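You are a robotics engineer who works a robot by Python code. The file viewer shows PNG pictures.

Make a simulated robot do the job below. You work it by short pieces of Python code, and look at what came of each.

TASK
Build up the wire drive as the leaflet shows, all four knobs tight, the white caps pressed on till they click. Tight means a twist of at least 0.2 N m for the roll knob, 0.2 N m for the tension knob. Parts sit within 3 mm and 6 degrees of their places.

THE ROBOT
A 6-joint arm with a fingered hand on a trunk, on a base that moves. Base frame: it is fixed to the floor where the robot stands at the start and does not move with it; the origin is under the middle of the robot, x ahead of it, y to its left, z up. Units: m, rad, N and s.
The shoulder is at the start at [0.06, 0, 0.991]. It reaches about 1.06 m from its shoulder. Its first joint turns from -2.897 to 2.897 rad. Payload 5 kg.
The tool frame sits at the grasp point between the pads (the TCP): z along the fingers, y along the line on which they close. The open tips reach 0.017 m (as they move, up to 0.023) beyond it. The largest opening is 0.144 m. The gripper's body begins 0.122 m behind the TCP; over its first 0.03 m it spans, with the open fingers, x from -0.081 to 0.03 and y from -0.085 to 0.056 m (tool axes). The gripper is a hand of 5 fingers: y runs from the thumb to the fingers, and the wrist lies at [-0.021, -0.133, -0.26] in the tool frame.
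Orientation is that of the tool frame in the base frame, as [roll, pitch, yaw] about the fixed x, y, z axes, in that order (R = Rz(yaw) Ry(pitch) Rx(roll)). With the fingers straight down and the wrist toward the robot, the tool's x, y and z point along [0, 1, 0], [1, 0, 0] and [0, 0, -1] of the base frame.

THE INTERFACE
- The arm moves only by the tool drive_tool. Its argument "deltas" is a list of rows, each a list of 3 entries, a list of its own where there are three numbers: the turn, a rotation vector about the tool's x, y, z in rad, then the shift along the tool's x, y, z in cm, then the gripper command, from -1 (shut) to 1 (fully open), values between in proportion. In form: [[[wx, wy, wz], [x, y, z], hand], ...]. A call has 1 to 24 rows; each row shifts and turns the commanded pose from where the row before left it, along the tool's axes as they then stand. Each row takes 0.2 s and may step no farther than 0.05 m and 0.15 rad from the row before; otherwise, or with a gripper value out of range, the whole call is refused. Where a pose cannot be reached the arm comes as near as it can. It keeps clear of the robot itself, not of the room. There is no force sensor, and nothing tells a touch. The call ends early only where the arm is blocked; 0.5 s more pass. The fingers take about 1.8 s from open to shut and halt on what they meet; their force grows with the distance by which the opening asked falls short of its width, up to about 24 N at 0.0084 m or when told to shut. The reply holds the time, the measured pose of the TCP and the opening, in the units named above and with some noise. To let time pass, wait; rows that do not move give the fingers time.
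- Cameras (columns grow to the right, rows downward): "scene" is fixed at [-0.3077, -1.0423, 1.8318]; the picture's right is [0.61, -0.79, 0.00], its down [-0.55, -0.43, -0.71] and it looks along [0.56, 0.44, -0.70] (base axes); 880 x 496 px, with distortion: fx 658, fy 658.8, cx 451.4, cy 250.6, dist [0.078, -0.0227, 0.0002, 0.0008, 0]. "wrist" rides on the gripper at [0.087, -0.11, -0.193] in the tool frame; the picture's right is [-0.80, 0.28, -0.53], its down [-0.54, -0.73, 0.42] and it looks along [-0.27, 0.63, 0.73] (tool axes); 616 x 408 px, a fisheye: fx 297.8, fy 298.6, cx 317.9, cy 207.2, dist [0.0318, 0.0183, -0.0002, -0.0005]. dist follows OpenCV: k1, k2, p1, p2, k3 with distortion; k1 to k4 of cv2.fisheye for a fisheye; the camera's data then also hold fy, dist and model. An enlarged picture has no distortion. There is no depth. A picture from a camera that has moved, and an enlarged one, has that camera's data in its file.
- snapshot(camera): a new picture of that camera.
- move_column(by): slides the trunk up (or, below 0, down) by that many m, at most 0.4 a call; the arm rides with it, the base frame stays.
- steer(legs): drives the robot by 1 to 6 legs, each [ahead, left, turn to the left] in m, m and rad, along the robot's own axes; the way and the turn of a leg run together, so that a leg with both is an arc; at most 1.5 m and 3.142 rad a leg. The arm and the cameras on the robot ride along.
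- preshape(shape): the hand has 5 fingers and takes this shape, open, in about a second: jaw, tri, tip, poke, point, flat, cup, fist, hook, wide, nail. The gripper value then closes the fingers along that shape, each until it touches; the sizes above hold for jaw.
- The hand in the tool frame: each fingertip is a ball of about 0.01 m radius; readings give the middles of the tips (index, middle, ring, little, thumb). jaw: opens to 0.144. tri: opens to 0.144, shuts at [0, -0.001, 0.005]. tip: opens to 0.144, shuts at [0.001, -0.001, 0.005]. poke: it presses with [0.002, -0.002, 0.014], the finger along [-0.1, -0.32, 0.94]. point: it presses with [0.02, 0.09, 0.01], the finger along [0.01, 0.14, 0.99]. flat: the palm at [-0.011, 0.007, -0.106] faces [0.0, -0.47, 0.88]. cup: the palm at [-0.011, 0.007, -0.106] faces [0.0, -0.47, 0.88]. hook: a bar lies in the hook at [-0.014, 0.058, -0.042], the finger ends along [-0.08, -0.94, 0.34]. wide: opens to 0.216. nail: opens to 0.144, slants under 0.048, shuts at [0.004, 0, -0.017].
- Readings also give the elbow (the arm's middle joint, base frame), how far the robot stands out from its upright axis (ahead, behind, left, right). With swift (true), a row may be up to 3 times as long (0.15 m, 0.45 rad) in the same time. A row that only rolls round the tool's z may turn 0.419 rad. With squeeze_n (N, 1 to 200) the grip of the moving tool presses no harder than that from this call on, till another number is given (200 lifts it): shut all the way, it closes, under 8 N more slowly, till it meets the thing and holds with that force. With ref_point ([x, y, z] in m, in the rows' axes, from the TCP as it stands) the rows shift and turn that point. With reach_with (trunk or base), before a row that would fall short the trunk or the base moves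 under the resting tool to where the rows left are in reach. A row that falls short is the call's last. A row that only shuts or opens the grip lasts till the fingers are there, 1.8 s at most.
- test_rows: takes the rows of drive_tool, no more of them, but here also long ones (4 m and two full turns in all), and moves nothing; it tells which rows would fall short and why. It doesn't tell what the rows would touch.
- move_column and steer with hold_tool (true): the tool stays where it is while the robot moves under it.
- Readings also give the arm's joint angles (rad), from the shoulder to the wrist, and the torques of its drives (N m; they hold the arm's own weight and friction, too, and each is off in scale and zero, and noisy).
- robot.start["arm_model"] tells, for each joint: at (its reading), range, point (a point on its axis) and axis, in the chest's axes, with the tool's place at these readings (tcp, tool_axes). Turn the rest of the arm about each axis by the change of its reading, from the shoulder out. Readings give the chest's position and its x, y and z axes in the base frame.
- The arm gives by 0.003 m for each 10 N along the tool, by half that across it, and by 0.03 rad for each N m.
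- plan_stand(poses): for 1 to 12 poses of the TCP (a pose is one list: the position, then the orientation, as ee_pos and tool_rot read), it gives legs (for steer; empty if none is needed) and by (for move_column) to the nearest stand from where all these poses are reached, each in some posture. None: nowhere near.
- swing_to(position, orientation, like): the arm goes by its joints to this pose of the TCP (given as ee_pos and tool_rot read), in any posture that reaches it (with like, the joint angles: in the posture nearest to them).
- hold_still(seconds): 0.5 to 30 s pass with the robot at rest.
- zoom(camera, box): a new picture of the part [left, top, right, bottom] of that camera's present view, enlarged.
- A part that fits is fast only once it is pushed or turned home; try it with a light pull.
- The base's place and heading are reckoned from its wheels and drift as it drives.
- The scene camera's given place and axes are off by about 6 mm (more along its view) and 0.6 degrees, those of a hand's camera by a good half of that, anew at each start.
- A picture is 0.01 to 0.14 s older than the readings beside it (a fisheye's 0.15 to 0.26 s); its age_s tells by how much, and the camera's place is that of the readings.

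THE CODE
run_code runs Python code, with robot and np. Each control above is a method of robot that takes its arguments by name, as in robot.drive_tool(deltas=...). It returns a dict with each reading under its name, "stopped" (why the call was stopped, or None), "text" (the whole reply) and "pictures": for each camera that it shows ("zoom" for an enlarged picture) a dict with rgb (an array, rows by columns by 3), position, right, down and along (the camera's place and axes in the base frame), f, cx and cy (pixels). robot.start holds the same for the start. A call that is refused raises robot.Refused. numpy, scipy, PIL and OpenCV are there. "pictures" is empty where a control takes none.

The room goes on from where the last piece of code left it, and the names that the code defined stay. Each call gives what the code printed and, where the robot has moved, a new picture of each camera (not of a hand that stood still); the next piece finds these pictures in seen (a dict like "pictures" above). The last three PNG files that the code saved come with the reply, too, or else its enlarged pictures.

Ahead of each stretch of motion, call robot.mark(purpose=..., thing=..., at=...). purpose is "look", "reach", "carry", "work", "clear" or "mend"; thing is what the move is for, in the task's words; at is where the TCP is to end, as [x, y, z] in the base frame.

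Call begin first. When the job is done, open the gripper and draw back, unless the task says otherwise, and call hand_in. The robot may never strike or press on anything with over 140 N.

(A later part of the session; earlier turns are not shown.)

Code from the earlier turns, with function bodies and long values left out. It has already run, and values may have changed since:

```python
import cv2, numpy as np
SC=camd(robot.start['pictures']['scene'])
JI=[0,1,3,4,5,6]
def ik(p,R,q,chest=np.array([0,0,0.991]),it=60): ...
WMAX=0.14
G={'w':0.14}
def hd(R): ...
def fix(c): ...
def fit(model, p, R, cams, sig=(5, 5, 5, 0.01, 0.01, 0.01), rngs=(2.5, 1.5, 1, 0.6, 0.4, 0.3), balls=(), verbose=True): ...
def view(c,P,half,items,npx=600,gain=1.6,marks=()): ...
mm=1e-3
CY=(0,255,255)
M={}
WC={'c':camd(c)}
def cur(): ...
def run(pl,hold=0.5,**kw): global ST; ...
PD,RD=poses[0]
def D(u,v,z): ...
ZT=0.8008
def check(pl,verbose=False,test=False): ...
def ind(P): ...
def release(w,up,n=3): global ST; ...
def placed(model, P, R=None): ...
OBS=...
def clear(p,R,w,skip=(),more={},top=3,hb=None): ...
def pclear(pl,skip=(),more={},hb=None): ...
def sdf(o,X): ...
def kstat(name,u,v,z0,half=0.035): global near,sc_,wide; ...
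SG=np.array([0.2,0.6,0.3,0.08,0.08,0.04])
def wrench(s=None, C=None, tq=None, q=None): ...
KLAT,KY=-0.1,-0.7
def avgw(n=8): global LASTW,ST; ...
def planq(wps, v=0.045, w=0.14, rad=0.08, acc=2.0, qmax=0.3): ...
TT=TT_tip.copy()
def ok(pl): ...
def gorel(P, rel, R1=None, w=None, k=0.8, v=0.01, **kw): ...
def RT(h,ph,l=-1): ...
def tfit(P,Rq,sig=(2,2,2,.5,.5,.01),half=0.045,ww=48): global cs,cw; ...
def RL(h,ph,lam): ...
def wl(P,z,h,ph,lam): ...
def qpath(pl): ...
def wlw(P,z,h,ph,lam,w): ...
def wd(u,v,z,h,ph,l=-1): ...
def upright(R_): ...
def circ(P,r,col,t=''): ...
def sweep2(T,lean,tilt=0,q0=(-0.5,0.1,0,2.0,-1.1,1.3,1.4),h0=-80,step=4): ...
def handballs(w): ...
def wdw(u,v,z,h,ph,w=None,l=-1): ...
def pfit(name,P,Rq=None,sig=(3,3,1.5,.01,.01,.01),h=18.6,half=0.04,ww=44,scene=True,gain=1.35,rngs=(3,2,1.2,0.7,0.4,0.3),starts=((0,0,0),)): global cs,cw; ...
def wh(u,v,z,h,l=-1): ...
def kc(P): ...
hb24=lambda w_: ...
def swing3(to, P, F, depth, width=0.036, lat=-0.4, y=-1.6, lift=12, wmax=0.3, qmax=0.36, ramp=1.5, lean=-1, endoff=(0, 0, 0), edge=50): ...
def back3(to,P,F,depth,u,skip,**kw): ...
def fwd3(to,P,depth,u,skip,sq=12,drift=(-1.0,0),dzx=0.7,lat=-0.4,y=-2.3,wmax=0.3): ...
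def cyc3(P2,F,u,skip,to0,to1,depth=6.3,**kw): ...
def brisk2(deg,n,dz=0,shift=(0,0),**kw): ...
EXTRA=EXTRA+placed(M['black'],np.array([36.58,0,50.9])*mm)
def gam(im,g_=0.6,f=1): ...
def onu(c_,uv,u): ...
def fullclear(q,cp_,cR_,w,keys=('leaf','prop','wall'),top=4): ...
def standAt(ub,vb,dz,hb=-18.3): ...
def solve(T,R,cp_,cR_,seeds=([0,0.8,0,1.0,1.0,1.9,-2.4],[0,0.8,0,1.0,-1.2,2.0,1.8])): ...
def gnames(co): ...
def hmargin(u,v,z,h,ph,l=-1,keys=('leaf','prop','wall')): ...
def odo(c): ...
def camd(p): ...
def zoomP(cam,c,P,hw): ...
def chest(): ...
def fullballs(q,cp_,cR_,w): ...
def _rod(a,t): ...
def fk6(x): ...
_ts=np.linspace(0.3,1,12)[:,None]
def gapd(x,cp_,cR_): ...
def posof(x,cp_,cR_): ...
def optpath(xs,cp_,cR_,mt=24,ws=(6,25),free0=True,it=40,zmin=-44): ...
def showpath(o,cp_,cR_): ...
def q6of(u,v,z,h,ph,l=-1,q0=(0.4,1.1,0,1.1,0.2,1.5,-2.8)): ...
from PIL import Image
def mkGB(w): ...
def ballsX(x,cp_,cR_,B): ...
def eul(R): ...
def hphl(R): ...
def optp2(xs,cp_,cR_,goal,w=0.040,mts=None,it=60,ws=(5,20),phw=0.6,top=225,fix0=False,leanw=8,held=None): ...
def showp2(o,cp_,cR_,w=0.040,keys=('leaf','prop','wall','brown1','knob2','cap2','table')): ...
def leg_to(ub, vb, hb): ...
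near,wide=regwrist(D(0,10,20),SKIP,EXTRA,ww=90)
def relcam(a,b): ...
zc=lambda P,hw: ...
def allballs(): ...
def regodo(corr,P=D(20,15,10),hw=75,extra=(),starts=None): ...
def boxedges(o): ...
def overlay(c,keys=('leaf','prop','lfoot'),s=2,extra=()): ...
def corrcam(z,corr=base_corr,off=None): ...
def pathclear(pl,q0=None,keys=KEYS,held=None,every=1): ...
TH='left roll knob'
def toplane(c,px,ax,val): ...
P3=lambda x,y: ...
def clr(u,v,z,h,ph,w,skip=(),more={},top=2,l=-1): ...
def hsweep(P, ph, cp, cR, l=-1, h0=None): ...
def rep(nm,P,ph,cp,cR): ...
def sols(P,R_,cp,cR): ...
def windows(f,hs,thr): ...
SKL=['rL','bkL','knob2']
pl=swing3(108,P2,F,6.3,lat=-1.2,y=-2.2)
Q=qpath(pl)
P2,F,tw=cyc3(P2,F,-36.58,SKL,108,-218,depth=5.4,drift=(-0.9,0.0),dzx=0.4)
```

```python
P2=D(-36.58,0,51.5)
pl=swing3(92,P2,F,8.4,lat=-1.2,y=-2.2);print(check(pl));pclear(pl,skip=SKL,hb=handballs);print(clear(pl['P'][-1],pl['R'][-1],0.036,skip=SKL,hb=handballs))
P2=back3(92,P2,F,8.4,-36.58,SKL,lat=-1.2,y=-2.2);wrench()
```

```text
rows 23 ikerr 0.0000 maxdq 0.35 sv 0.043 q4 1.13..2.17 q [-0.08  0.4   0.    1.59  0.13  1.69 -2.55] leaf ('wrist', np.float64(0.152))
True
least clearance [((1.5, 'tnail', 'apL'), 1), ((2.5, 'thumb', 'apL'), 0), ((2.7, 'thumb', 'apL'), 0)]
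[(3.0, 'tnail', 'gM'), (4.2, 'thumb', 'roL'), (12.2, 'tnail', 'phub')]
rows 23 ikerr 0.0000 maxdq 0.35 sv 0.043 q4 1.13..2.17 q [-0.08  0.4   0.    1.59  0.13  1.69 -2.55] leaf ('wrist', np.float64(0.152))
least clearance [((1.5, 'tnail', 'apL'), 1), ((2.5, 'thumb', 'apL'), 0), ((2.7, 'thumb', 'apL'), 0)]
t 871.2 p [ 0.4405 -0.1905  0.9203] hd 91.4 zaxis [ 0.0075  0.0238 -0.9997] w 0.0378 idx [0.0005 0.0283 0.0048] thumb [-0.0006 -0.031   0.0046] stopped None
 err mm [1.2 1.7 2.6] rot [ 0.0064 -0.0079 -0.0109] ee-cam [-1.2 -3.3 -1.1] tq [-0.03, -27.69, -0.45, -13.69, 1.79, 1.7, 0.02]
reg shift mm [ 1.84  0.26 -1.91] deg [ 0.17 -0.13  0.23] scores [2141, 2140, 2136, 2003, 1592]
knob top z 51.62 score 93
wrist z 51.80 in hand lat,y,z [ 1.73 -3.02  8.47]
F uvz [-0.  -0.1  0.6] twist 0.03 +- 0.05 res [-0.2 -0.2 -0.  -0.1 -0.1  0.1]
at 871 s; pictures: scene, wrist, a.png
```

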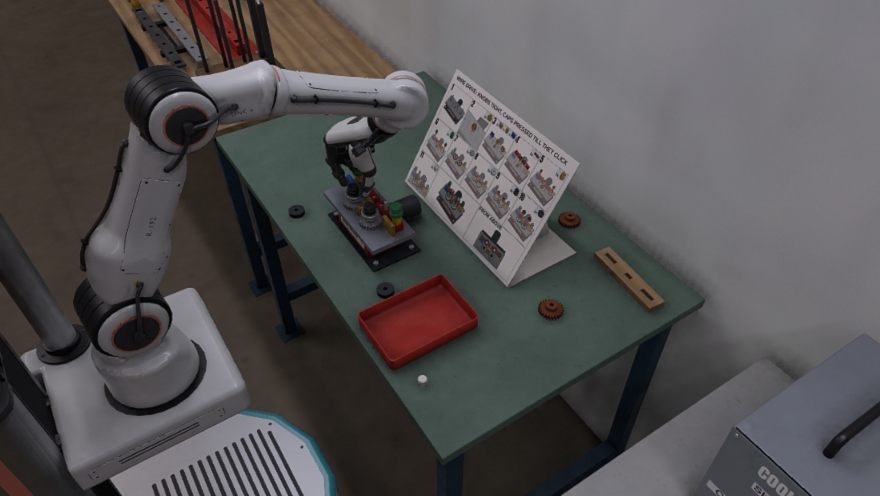

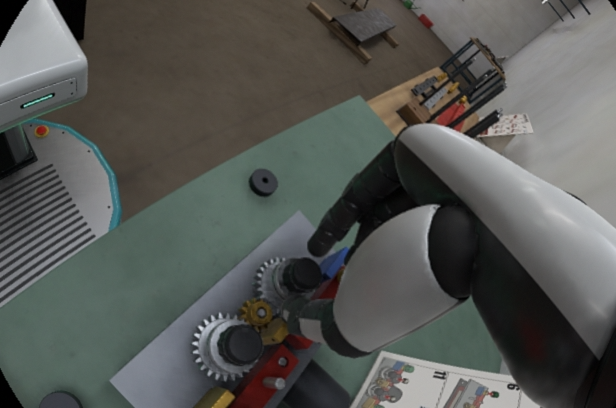

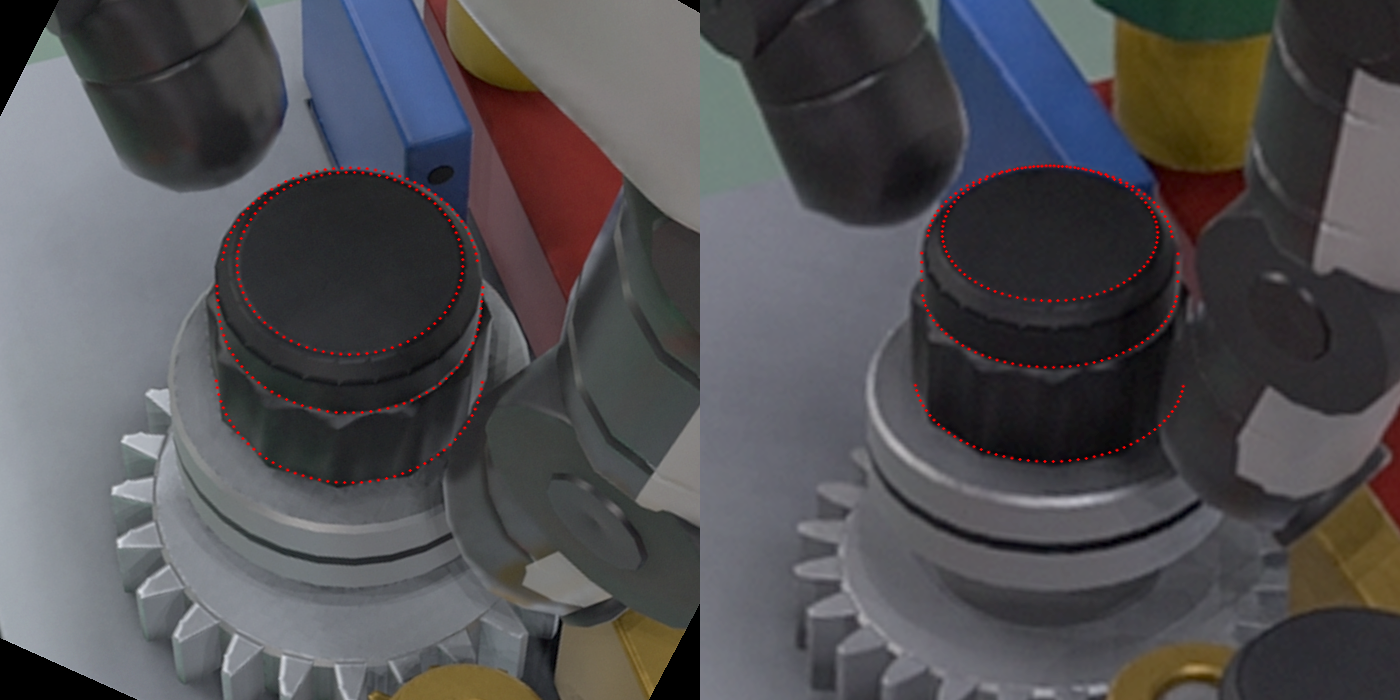

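```python
print(KLAT,KY)
P2,F,tw=fwd3(-112,P2,8.7,-36.58,SKL,sq=16,drift=(-0.9,0.0),dzx=0.2)
```

```text
-0.1 -0.7
t 872.6 p [ 0.4384 -0.1911  0.9208] hd 91.4 zaxis [ 0.0071  0.025  -0.9997] w 0.0228 idx [0.0016 0.0188 0.0049] thumb [ 0.     -0.0236  0.0034] stopped None
 err mm [-1.8 -0.   2.6] rot [-0.0018  0.0026 -0.0029] ee-cam [-1.6 -4.5 -0.6] tq [0.05, -27.16, -0.41, -13.6, 1.84, 1.77, -0.02]
closed: F uvz [0.  0.  0.4] twist -0.01 +- 0.05 res [ 0.7  0.5  0.4  0.4  0.2 -0.3]
rows 17 ikerr 0.0000 maxdq 0.35 sv 0.047 q4 1.56..2.18 q [-0.57  0.41  0.    1.56 -1.16  1.96  1.65] leaf ('tip', np.float64(0.181))
least clearance [((3.7, 'inail', 'roL'), 11), ((3.8, 'inail', 'roL'), 10), ((3.8, 'inail', 'roL'), 10)]
t 877.0 p [ 0.4362 -0.1948  0.9203] hd -111.4 zaxis [-0.0162 -0.0133 -0.9998] w 0.0216 idx [0.0003 0.0169 0.0051] thumb [-0.0018 -0.0231  0.0038] stopped None
 err mm [ 0.4 -1.6  0.2] rot [ 0.0011 -0.0018  0.0102] ee-cam [-0.6 -4.1  0.5] tq [2.17, -26.42, -0.7, -11.58, -2.73, 0.47, 0.14]
F uvz [-4.6  0.3  1.7] twist 0.10 +- 0.04 res [-0.5  0.2  0.3 -0.3  0.1  0.2]
reg shift mm [ 1.68 -3.95 -1.1 ] deg [0.2  0.33 0.08] scores [2625, 1702, 1550, 1399, 1398]
knob top z 50.60 score 26
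wrist z 50.83 in hand lat,y,z [-0.36 -4.12  6.59]
at 877 s; pictures: scene, wrist, a.png
```

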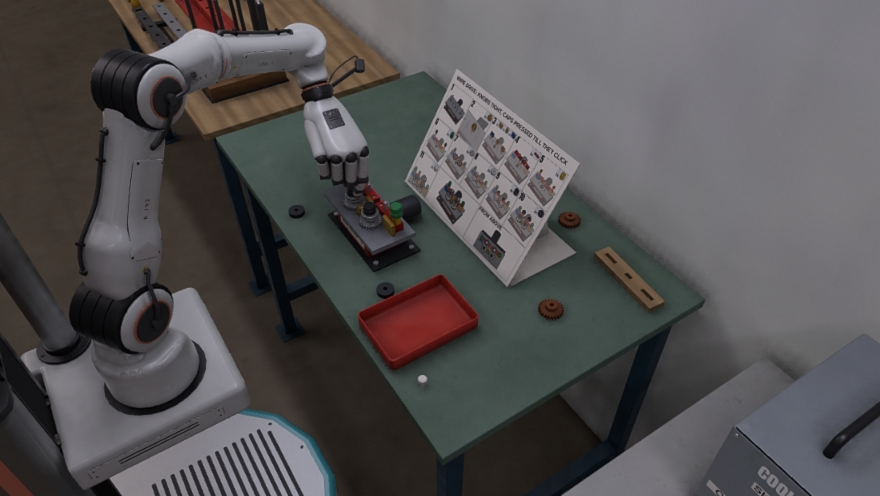

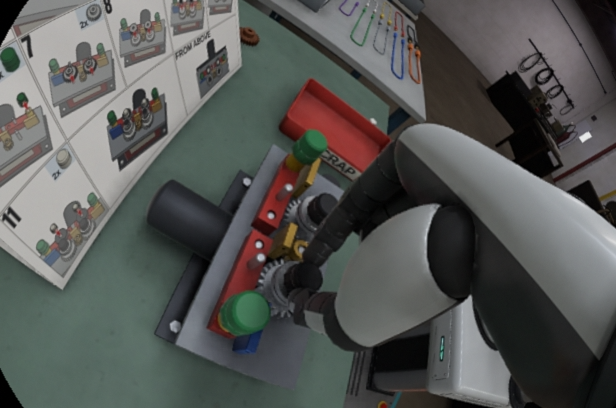

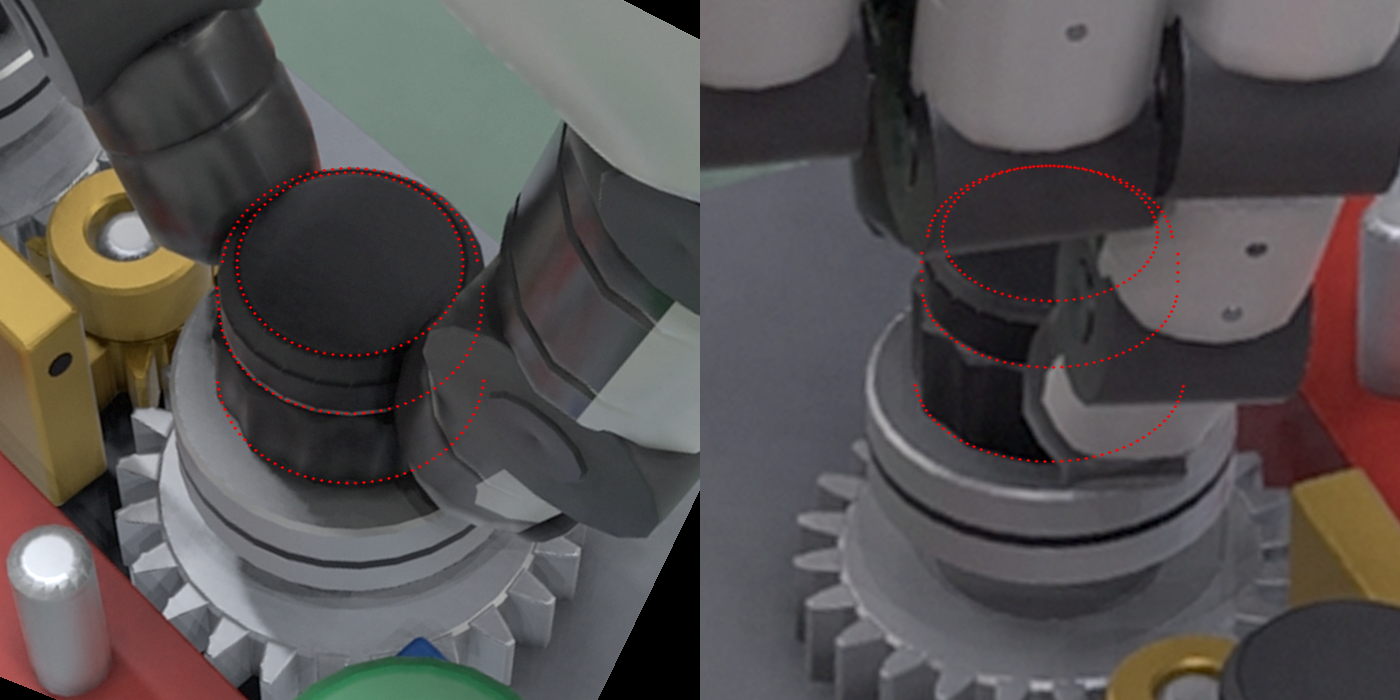

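```python
p,R=cur();d=RD@np.array([-1.5,0,-1.2])*mm
ST=robot.drive_tool(deltas=[[[0,0,0],(100*R.T@d).tolist(),-1]],squeeze_n=200);WC['c']=camd(robot.snapshot(camera='wrist')['pictures']['wrist']);wrench()
F,tw=brisk2(-30,3,dz=-1.0);P2=kstat('black',-36.58,0,50.8)
```

```text
F uvz [-3.5 -2.   4.2] twist 0.02 +- 0.04 res [-0.5  0.7  0.1 -0.4  0.2  0.1]
t 878.6 p [ 0.4359 -0.1926  0.9202] hd -141.4 zaxis [-0.0198 -0.0133 -0.9997] w 0.0198 idx [0.0021 0.0167 0.005 ] thumb [-0.0041 -0.0232  0.004 ] stopped None
 err mm [0.4 1.  0.9] rot [-0.0101 -0.0023  0.0013] ee-cam [-0.1 -5.1 -0.8] tq [1.48, -26.86, -0.58, -10.5, -1.08, 0.48, 0.06]
F uvz [-2.3  0.7  7.4] twist 0.14 +- 0.05 res [ 2.1 -0.2 -1.3  1.2  0.  -0.8]
reg shift mm [ 1.09 -4.38 -1.45] deg [0.4  0.31 0.73] scores [2553, 1575, 1517, 1499, 1228]
knob top z 49.90 score 16
wrist z 50.95 in hand lat,y,z [-0.98 -3.24  7.16]
at 879 s; pictures: scene, wrist, a.png
```

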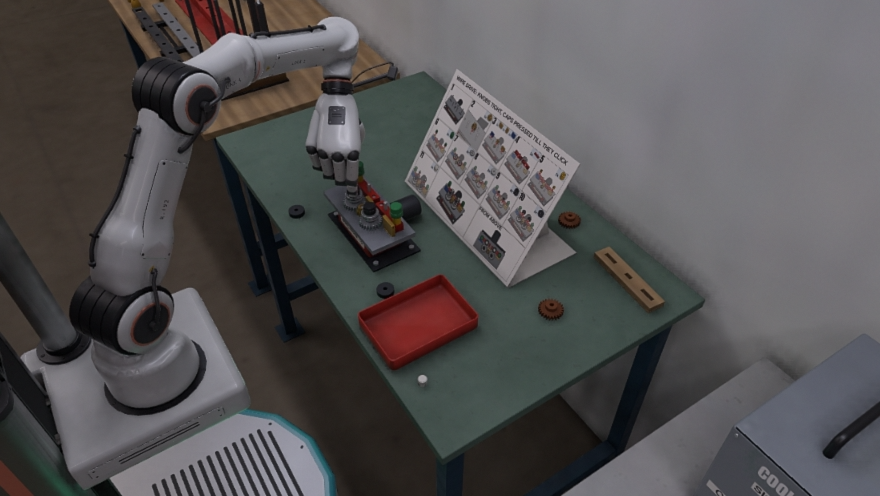

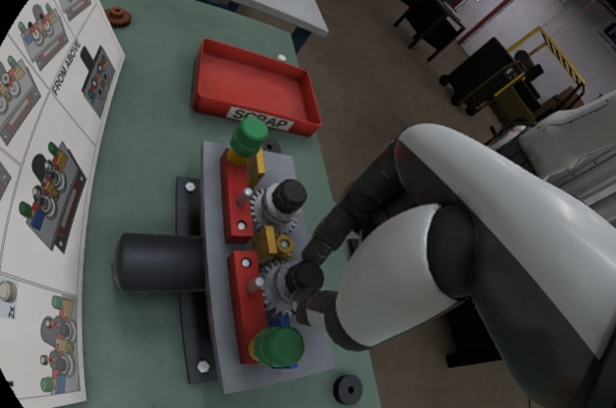

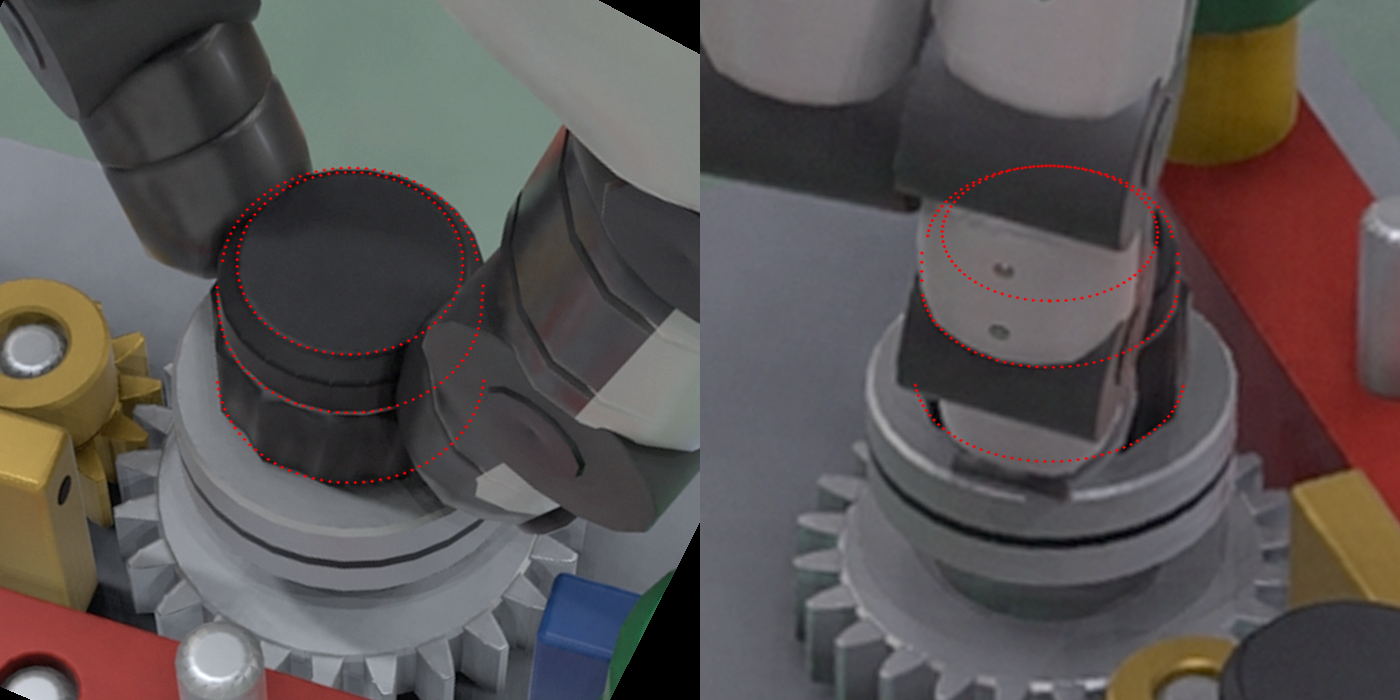

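```python
F,tw=brisk2(-18,2,dz=-0.3,shift=(-0.5,0));print(ST['fingertips'][0],ST['fingertips'][4]);P2=kstat('black',-36.58,0,50.8)
```

```text
t 879.5 p [ 0.435  -0.1934  0.9208] hd -159.2 zaxis [-0.0231 -0.0029 -0.9997] w 0.0196 idx [0.0021 0.0167 0.005 ] thumb [-0.0041 -0.0232  0.004 ] stopped None
 err mm [-2.1  2.7  2.3] rot [-0.0042 -0.0037 -0.0083] ee-cam [ 0.4 -4.1 -1.5] tq [2.45, -28.5, -0.55, -9.29, -1.03, 0.72, 0.28]
F uvz [-4.4  2.5  7.6] twist 0.29 +- 0.05 res [ 2.5 -1.5 -0.2  1.7 -0.3 -0.8]
[0.0021, 0.0167, 0.005] [-0.0041, -0.0232, 0.004]
reg shift mm [ 1.   -2.75 -1.99] deg [0.21 0.36 0.65] scores [2545, 2129, 1554, 1514, 1454]
knob top z 50.04 score 43
wrist z 50.92 in hand lat,y,z [-1.12 -3.57  7.09]
at 879 s; pictures: scene, wrist, a.png
```

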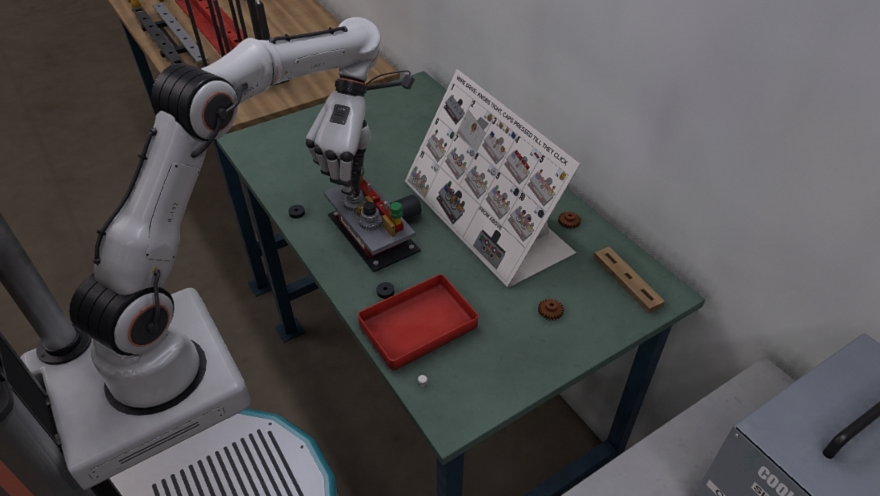

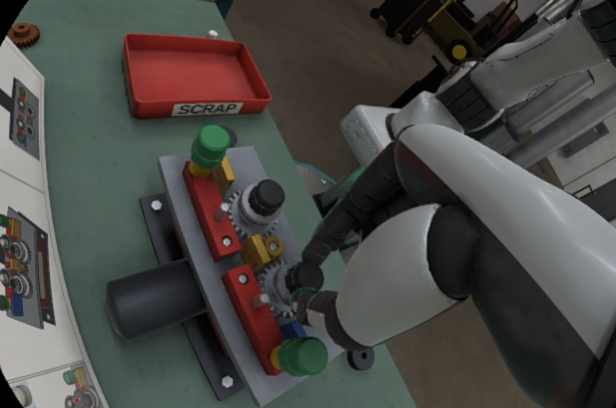

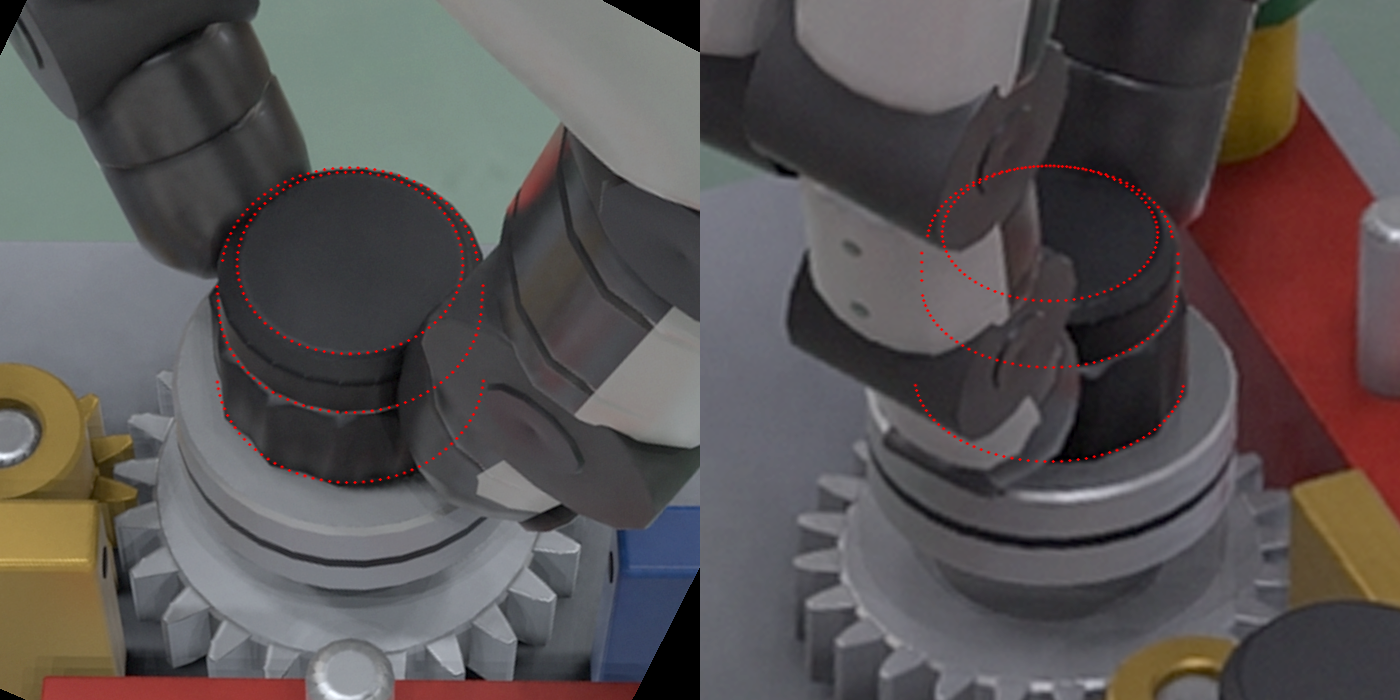

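```python
(F,tw),T=avgw(3);near_prev=near;print(ST['fingertips'][0],ST['fingertips'][4],ST['joint angles'])
print(SG)
```

```text
mean [  1.917 -27.877  -0.423  -9.8    -1.027   0.617   0.313] sd [0.232 0.068 0.112 0.157 0.075 0.081 0.006]
F uvz [-3.4  1.2  7.8] twist 0.34 +- 0.05 res [ 0.9 -0.4 -0.1  0.6 -0.1 -0.3]
[0.0021, 0.0167, 0.005] [-0.003, -0.0225, 0.0038] [-0.435, 0.634, 0.0, 1.22, -1.157, 2.513, 1.883]
[0.2  0.6  0.3  0.08 0.08 0.04]
at 881 s; pictures: scene, wrist
```

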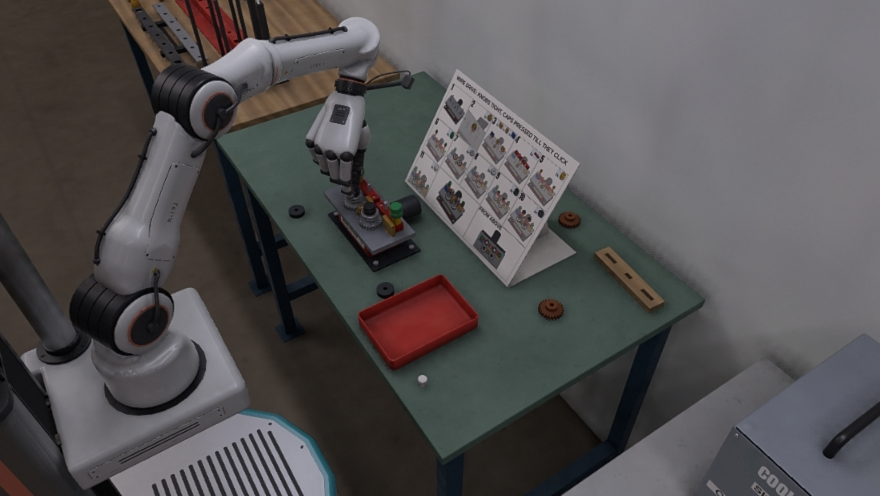

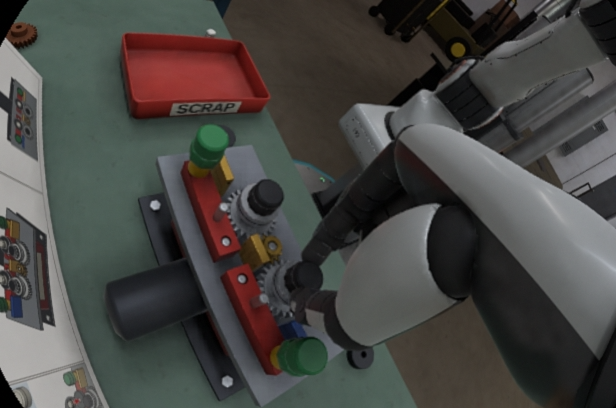

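```python
WC['c']=camd(robot.snapshot(camera='wrist')['pictures']['wrist'])
F,tw=brisk2(-10,2,dz=0,shift=(-0.6,0.2));print(ST['fingertips'][0],ST['fingertips'][4]);P2=kstat('black',-36.58,0,50.8)
Image.fromarray(np.hstack([view(c_,D(-36.58,0,42),0.03,[],750,gain=1.9) for c_ in (near_prev,near)])).save('a.png')
```

```text
t 881.7 p [ 0.434  -0.191   0.9204] hd -169.1 zaxis [-0.0223 -0.0021 -0.9997] w 0.0198 idx [0.0021 0.0167 0.005 ] thumb [-0.0023 -0.0215  0.004 ] stopped None
 err mm [-1.3  1.2 -0.4] rot [-0.0052 -0.001  -0.0014] ee-cam [ 0.3 -3.3 -0.1] tq [2.87, -26.97, -0.54, -8.57, -1.05, 0.12, 0.32]
F uvz [-4.5  0.4 12.1] twist 0.32 +- 0.06 res [ 2.3 -1.9  0.5  1.7 -0.5 -0.6]
[0.0021, 0.0167, 0.005] [-0.0023, -0.0215, 0.004]
reg shift mm [ 1.16 -2.58 -1.61] deg [0.49 0.13 0.93] scores [2515, 2508, 1454, 1449, 1389]
knob top z 50.59 score 52
wrist z 50.84 in hand lat,y,z [ 0.79 -3.78  7.06]
at 882 s; pictures: scene, wrist, a.png
```

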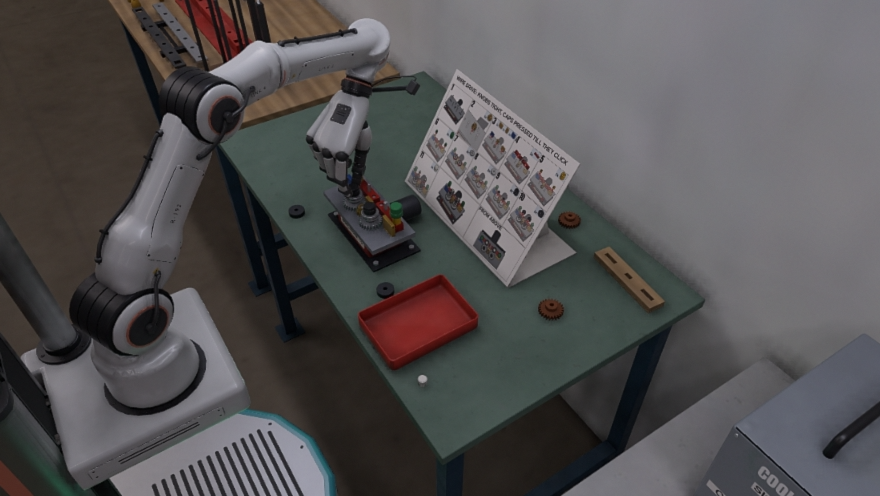

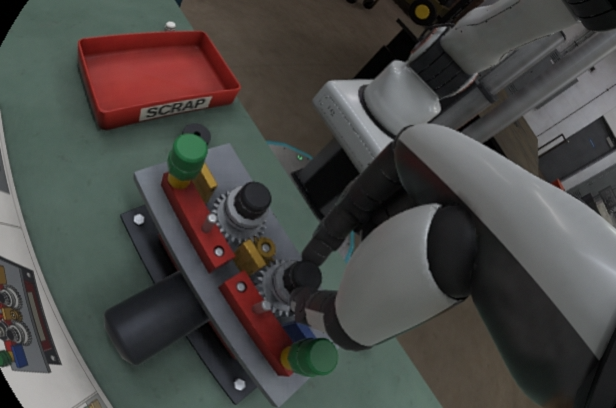

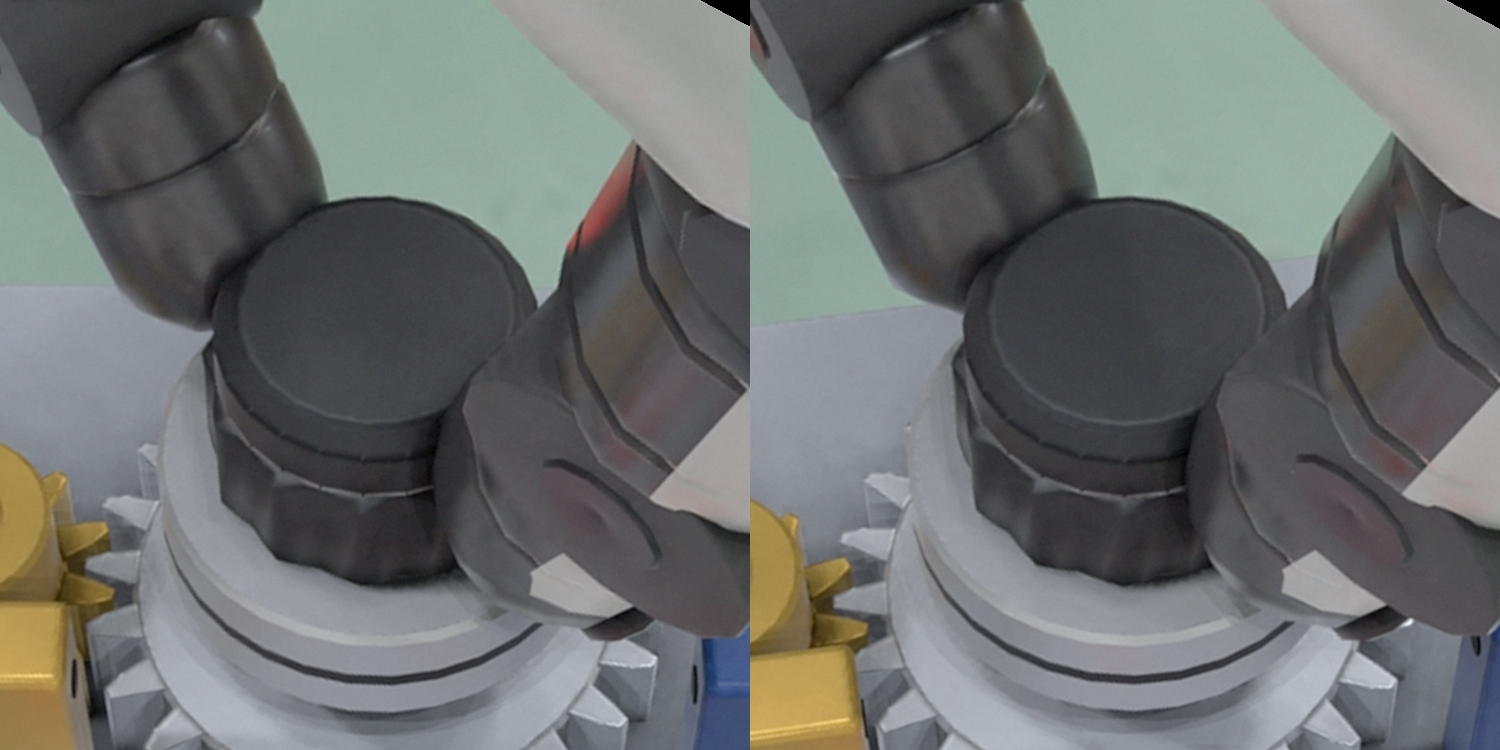

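```python
print([ (type(m).__name__, m if not hasattr(m,'shape') else m.shape) for m in M['press']][:8])
PR={}
ims=[]
for nm,(u,v) in dict(press1=(174,-46.5),press2=(-155.6,-97.2)).items():
    P0=D(u,v,-57.3);P0[2]=ZT+0.012;c_=fix(zoomP('scene',fix(SC),P0,73))
    P_,_=fit(M['press'],P0,np.eye(3),[c_],sig=(3,3,.05,.01,.01,.01),rngs=(2,1.2,0.8,0.5));PR[nm]=P_;print(nm,ind(P_).round(2));ims.append(view(c_,P_,0.04,[(M['press'],P_,np.eye(3),CY)],700,gain=1.8))
Image.fromarray(np.hstack(ims)).save('a.png')
```

```text
[('tuple', ('c', 0.01825, -0.0003, 'back')), ('tuple', ('c', 0.01855, -0.0008, 'front')), ('tuple', ('s', 0.01855, -0.001, -0.011)), ('tuple', ('c', 0.01855, -0.011300000000000001, 'front')), ('tuple', ('c', 0.0045000000000000005, -0.0005, 'back')), ('tuple', ('c', 0.0046, -0.0003, 'front'))]
fit [ 0.3301 -0.3792  0.8128] d mm [ 0.35  0.14 -0.  ] deg [-0.  0.  0.] inl [0.76]
press1 [173.76 -46.21 -57.04]
fit [ 0.3849 -0.0503  0.8128] d mm [ 0.14  0.1  -0.  ] deg [-0.  0.  0.] inl [0.88]
press2 [-155.74  -97.1   -57.89]
at 882 s; pictures: a.png
```

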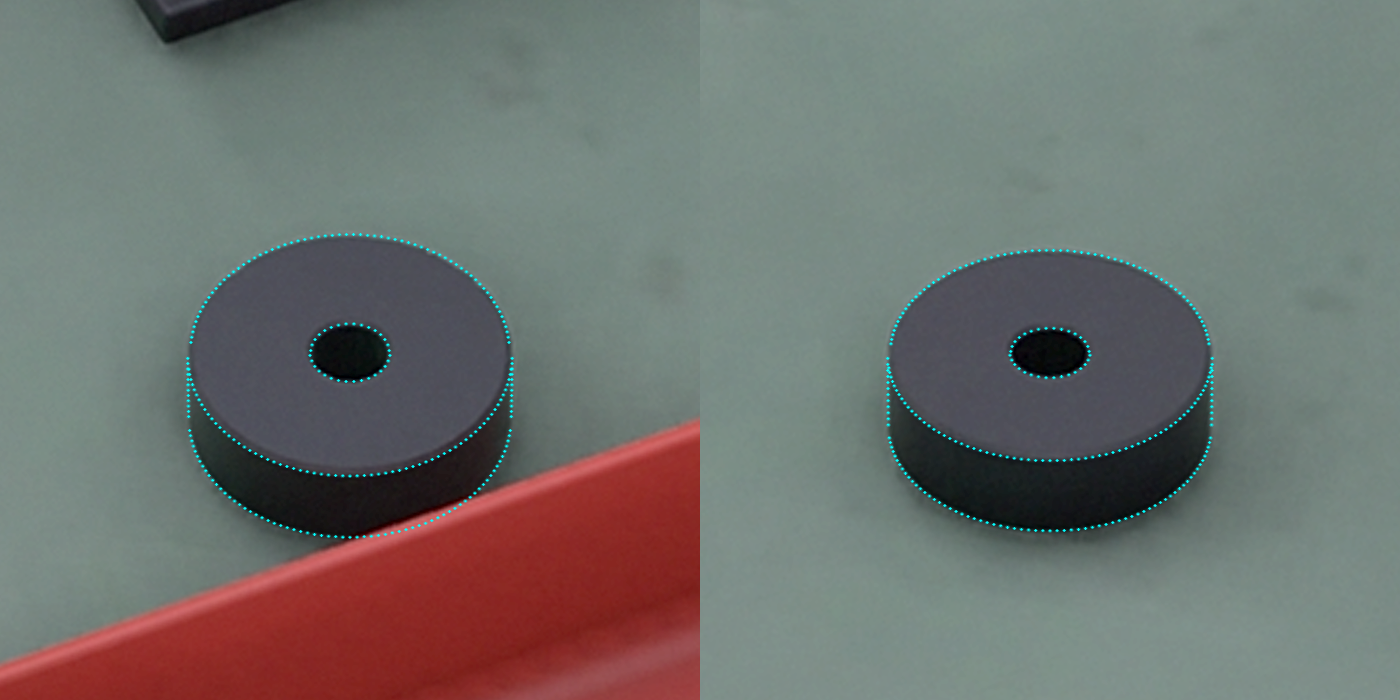

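```python
cp_,cR_=chest()
for h in (-235,-245,-255): print(h,[q[JI].round(2).tolist() for q in sols(D(-155.7,-97.1,-60),RT(h,53),cp_,cR_)],clr(-155.7,-97.1,-60,h,53,0.05,skip=('press2','table'),top=2))
ALLK=[k for k in OBS if k not in('knob2','rL','rR','tL','tR')]
def pathclear2(pl,skip=(),held=None,every=1,thr=25,top=3):
    cp,cR=chest();q=np.array(ST['joint angles']);keys=[k for k in ALLK if k not in skip];best=[]
    for i,(p,R) in enumerate(zip(pl['P'][1:],pl['R'][1:])):
        w=(pl['rows'][i][2]+1)/2*WMAX if held is None else held[0]
        B,N=mkGB(max(w,0.015));N=list(N)
        if held is not None and held[1] is not None: B=np.vstack([B,held[1]]);N+=['held']*len(held[1])
        rr=np.r_[B[:,3]*1000,51,47,np.full(len(_ts),44)];N+=['wrist']*2+['fore']*len(_ts)
        q2,e,sv=ik(cR.T@(p-cp),cR.T@R,q,np.zeros(3));dq=np.abs(q2-q).max();q=q2;X,_,_=ballsX(q[JI],cp,cR,B);ds=np.array([sdf(OBS[k],X)-rr for k in keys]);o=np.argsort(ds.min(1))[:top]
        if i%every==0 or i==len(pl['rows'])-1: print(i,ind(p+R@TT).round(0),hphl(R).round(0),q[JI].round(2),'dq%.2f'%dq,'ERR%.4f'%e if e>2e-4 else '',' '.join('%s:%.0f%s'%(keys[j],ds[j].min(),N[ds[j].argmin()][:4]) for j in o if ds[j].min()<thr))
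    return q
OBS['table']=('b',np.array([3.,174.,-84.3186]),np.array([550.,324.,15.]))
G['w']=0.036
T0=ind(cur()[0]+cur()[1]@TT)
wps=[wdw(T0[0],T0[1],72,-171,2),wdw(-75,-45,72,-196,22,w=0.046),wdw(-132,-100,15,-232,46,w=0.050),wdw(-153,-101,-35,-245,53)]
pl=planq(wps,v=0.03,w=0.13,rad=0.025);q=pathclear2(pl,skip=['bkL'])
```

```text
-235 [[-0.12, 0.32, 2.28, 0.89, 1.38, 2.21]] [(24.4, 'tnail', 'foot'), (30.9, 'thumb', 'plate')]
-245 [[-0.15, 0.24, 2.4, 1.13, 1.24, 2.23]] [(25.2, 'tnail', 'foot'), (40.7, 'thumb', 'plate')]
-255 [[-0.2, 0.17, 2.51, 1.4, 1.12, 2.23]] [(29.3, 'tnail', 'foot'), (48.5, 'thumb', 'plate')]
0 [-35.  -4.  51.] [-169.    1.   -1.] [-0.39  0.65  1.17 -1.14  2.61  1.93] dq0.04  kL:10thum roL:11thum apL:11thum
1 [-40.  -9.  69.] [-171.    2.   -1.] [-0.38  0.64  1.15 -1.17  2.7   1.89] dq0.09  kL:12tnai
2 [-46. -15.  71.] [-177.    7.   -0.] [-0.34  0.62  1.17 -1.04  2.67  1.95] dq0.13  kL:12tnai
3 [-55. -24.  72.] [177.  12.   0.] [-0.3   0.59  1.22 -0.86  2.6   2.06] dq0.17  kL:13tnai
4 [-64. -34.  71.] [171.  16.  -0.] [-0.27  0.55  1.29 -0.68  2.5   2.17] dq0.18  kL:16tnai
5 [-74. -44.  68.] [165.  21.  -1.] [-0.23  0.51  1.38 -0.49  2.39  2.27] dq0.19  kL:22tnai
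6 [-83. -53.  63.] [160.  25.  -0.] [-0.2   0.44  1.5  -0.29  2.23  2.39] dq0.20  
7 [-93. -62.  54.] [154.  29.   1.] [-0.17  0.38  1.63 -0.1   2.06  2.48] dq0.19  
8 [-103.  -72.   44.] [148.  34.   1.] [-0.15  0.31  1.77  0.08  1.9   2.53] dq0.18  
9 [-113.  -81.   35.] [142.  38.   1.] [-0.13  0.25  1.91  0.25  1.76  2.55] dq0.17  
10 [-122.  -90.   25.] [135.  42.   0.] [-0.11  0.2   2.04  0.42  1.63  2.55] dq0.17  plate:21tnai
11 [-130.  -96.   15.] [128.  46.  -1.] [-0.09  0.16  2.17  0.6   1.52  2.51] dq0.18  plate:19tnai
12 [-142. -100.  -10.] [122.  49.  -1.] [-0.11  0.14  2.3   0.82  1.37  2.44] dq0.22  plate:22tnai
13 [-150. -101.  -29.] [117.  52.  -1.] [-0.13  0.16  2.38  1.01  1.28  2.34] dq0.19  press2:23idx
14 [-153. -101.  -35.] [115.  53.  -1.] [-0.14  0.16  2.41  1.08  1.26  2.3 ] dq0.07  press2:18thum table:25idx
at 882 s; pictures: none, as the robot has not moved
```

```python
robot.mark(purpose='clear',thing=TH,at=list(map(float,cur()[0]+[0,0,0.028])))
release(0.036,0);WC['c']=camd(robot.snapshot(camera='wrist')['pictures']['wrist']);wrench()
P2=kstat('black',-36.58,0,50.8)
EXTRA=list(EXTRA)+placed(M['black'],np.array([-36.58,0,50.85])*mm)
T0=ind(cur()[0]+cur()[1]@TT)
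wps=[wdw(T0[0],T0[1],72,-171,2),wdw(-75,-45,72,-196,22,w=0.046),wdw(-132,-100,15,-232,46,w=0.050),wdw(-153,-101,-35,-245,53)]
pl=planq(wps,v=0.03,w=0.13,rad=0.025);assert ok(pl)
TH='left pressure roll';robot.mark(purpose='reach',thing=TH,at=list(map(float,PR['press2'])))
run(pl,hold=0.5)
Pp,_=pfit('press',PR['press2'],np.eye(3),sig=(3,3,3,.01,.01,.01),h=12,half=0.05,ww=60,starts=((0,0,0),(3,0,0),(-3,0,0),(0,3,0),(0,-3,0),(0,0,3),(0,0,-3)));print((Pp-PR['press2'])*1e3)
```

```text
F uvz [-0.2  0.7 -0.1] twist -0.04 +- 0.06 res [ 1.2 -0.  -0.3  0.6  0.1 -0.5]
reg shift mm [ 0.79 -0.83 -1.49] deg [0.28 0.3  0.16] scores [2362, 2361, 2360, 1641, 1482]
knob top z 51.01 score 87
wrist z 51.09 in hand lat,y,z [ 0.99 -3.83 10.52]
rows 16 ikerr 0.0000 maxdq 0.21 sv 0.043 q4 1.15..2.41 q [-0.14  0.16  0.    2.41  1.08  1.26  2.3 ] leaf ('cam', np.float64(0.165))
every row is in reach
t 887.4 p [ 0.3764 -0.0474  0.8387] hd 115.4 zaxis [ 0.7224  0.3435 -0.6   ] w 0.0532 idx [0.     0.0357 0.0059] thumb [-0.0009 -0.0363  0.0042] stopped None
 err mm [-0.5  5.  -0.4] rot [-0.0073 -0.0059 -0.0075] ee-cam [ 0.8 -4.6  0.3] tq [-0.44, -16.93, -0.71, -9.78, 1.34, 2.76, 0.12]
[205, 204, 205, 204, 204, 205, 204] [ 0.3828 -0.0504  0.8127] rel [ -0.99  -4.46 -22.55] axis [ 0. -0.  1.]
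tip heights [34.5, 36.1] in hand [18.14 -5.49 19.11] [-0.8     0.0014 -0.6   ]
[-2.1803 -0.0701 -0.063 ]
at 887 s; pictures: scene, wrist, a.png
```

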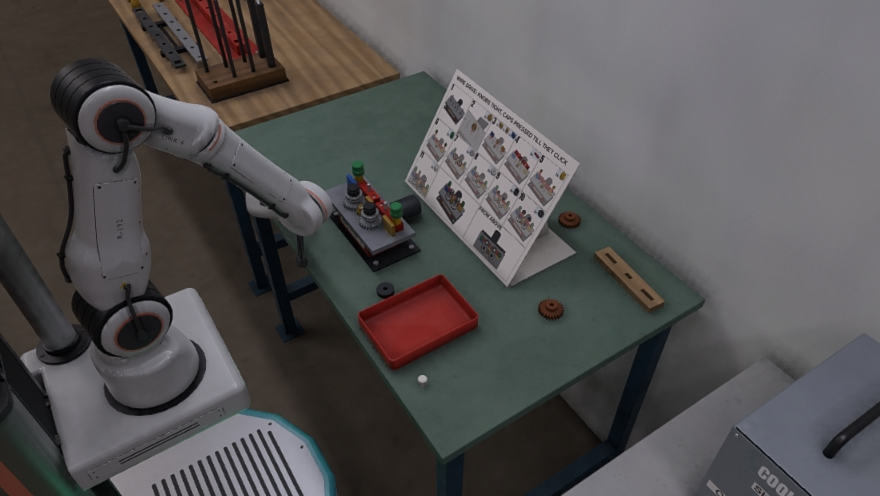

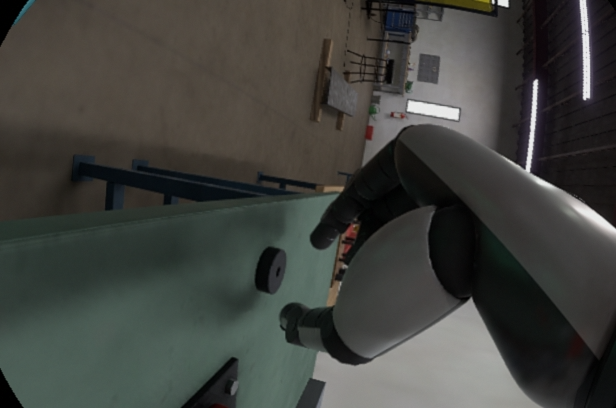

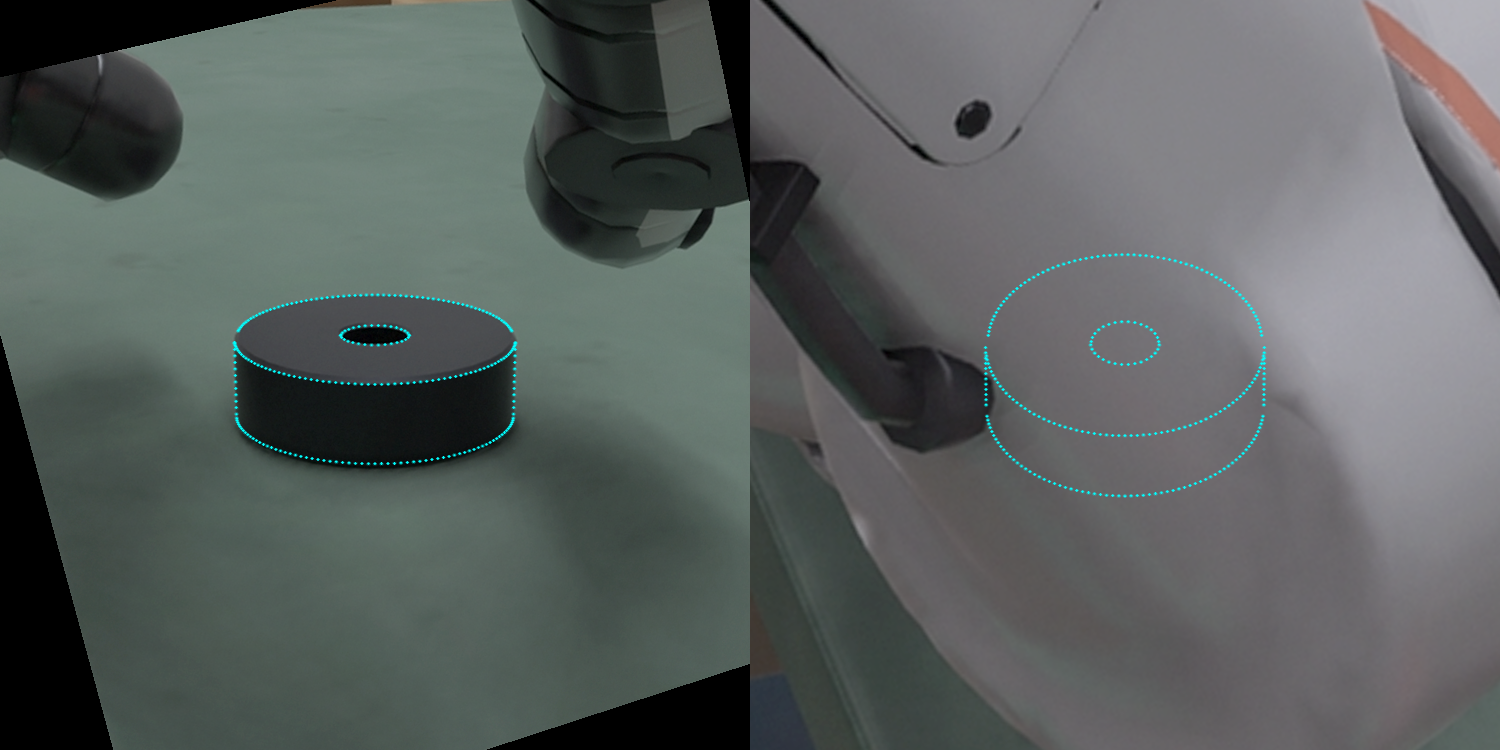

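```python
gorel(Pp,(-0.5,-2.0,2.6),RT(-245,53),w=0.048,k=0.85,v=0.01);wrench()
Pp,_=pfit('press',Pp,np.eye(3),sig=(2,2,2,.01,.01,.01),h=12,half=0.045,ww=60,scene=False,starts=((0,0,0),(2,0,0),(-2,0,0),(0,2,0),(0,-2,0)))
```

```text
t 889.7 p [ 0.3792 -0.0507  0.8145] hd 115.8 zaxis [ 0.7175  0.3527 -0.6007] w 0.0493 idx [-0.0004  0.034   0.0046] thumb [-0.0008 -0.0364  0.0053] stopped None
 err mm [ 1.4 -1.6  0.9] rot [-0.0017 -0.0023  0.0006] ee-cam [-0.1 -3.7  0.4] tq [0.19, -17.18, -0.69, -8.37, 1.09, 2.52, 0.24]
F uvz [-0.4  0.   1.7] twist 0.05 +- 0.06 res [ 0.3  1.5 -1.3 -0.6  0.4  0.4]
[212, 211, 213, 211, 213] [ 0.3828 -0.0511  0.8137] rel [ 0.37 -1.    2.67] axis [-0. -0.  1.]
tip heights [10.6, 9.9] in hand [-1.22 -1.98  2.89] [-0.7994  0.008  -0.6007]
at 890 s; pictures: scene, wrist, a.png
```

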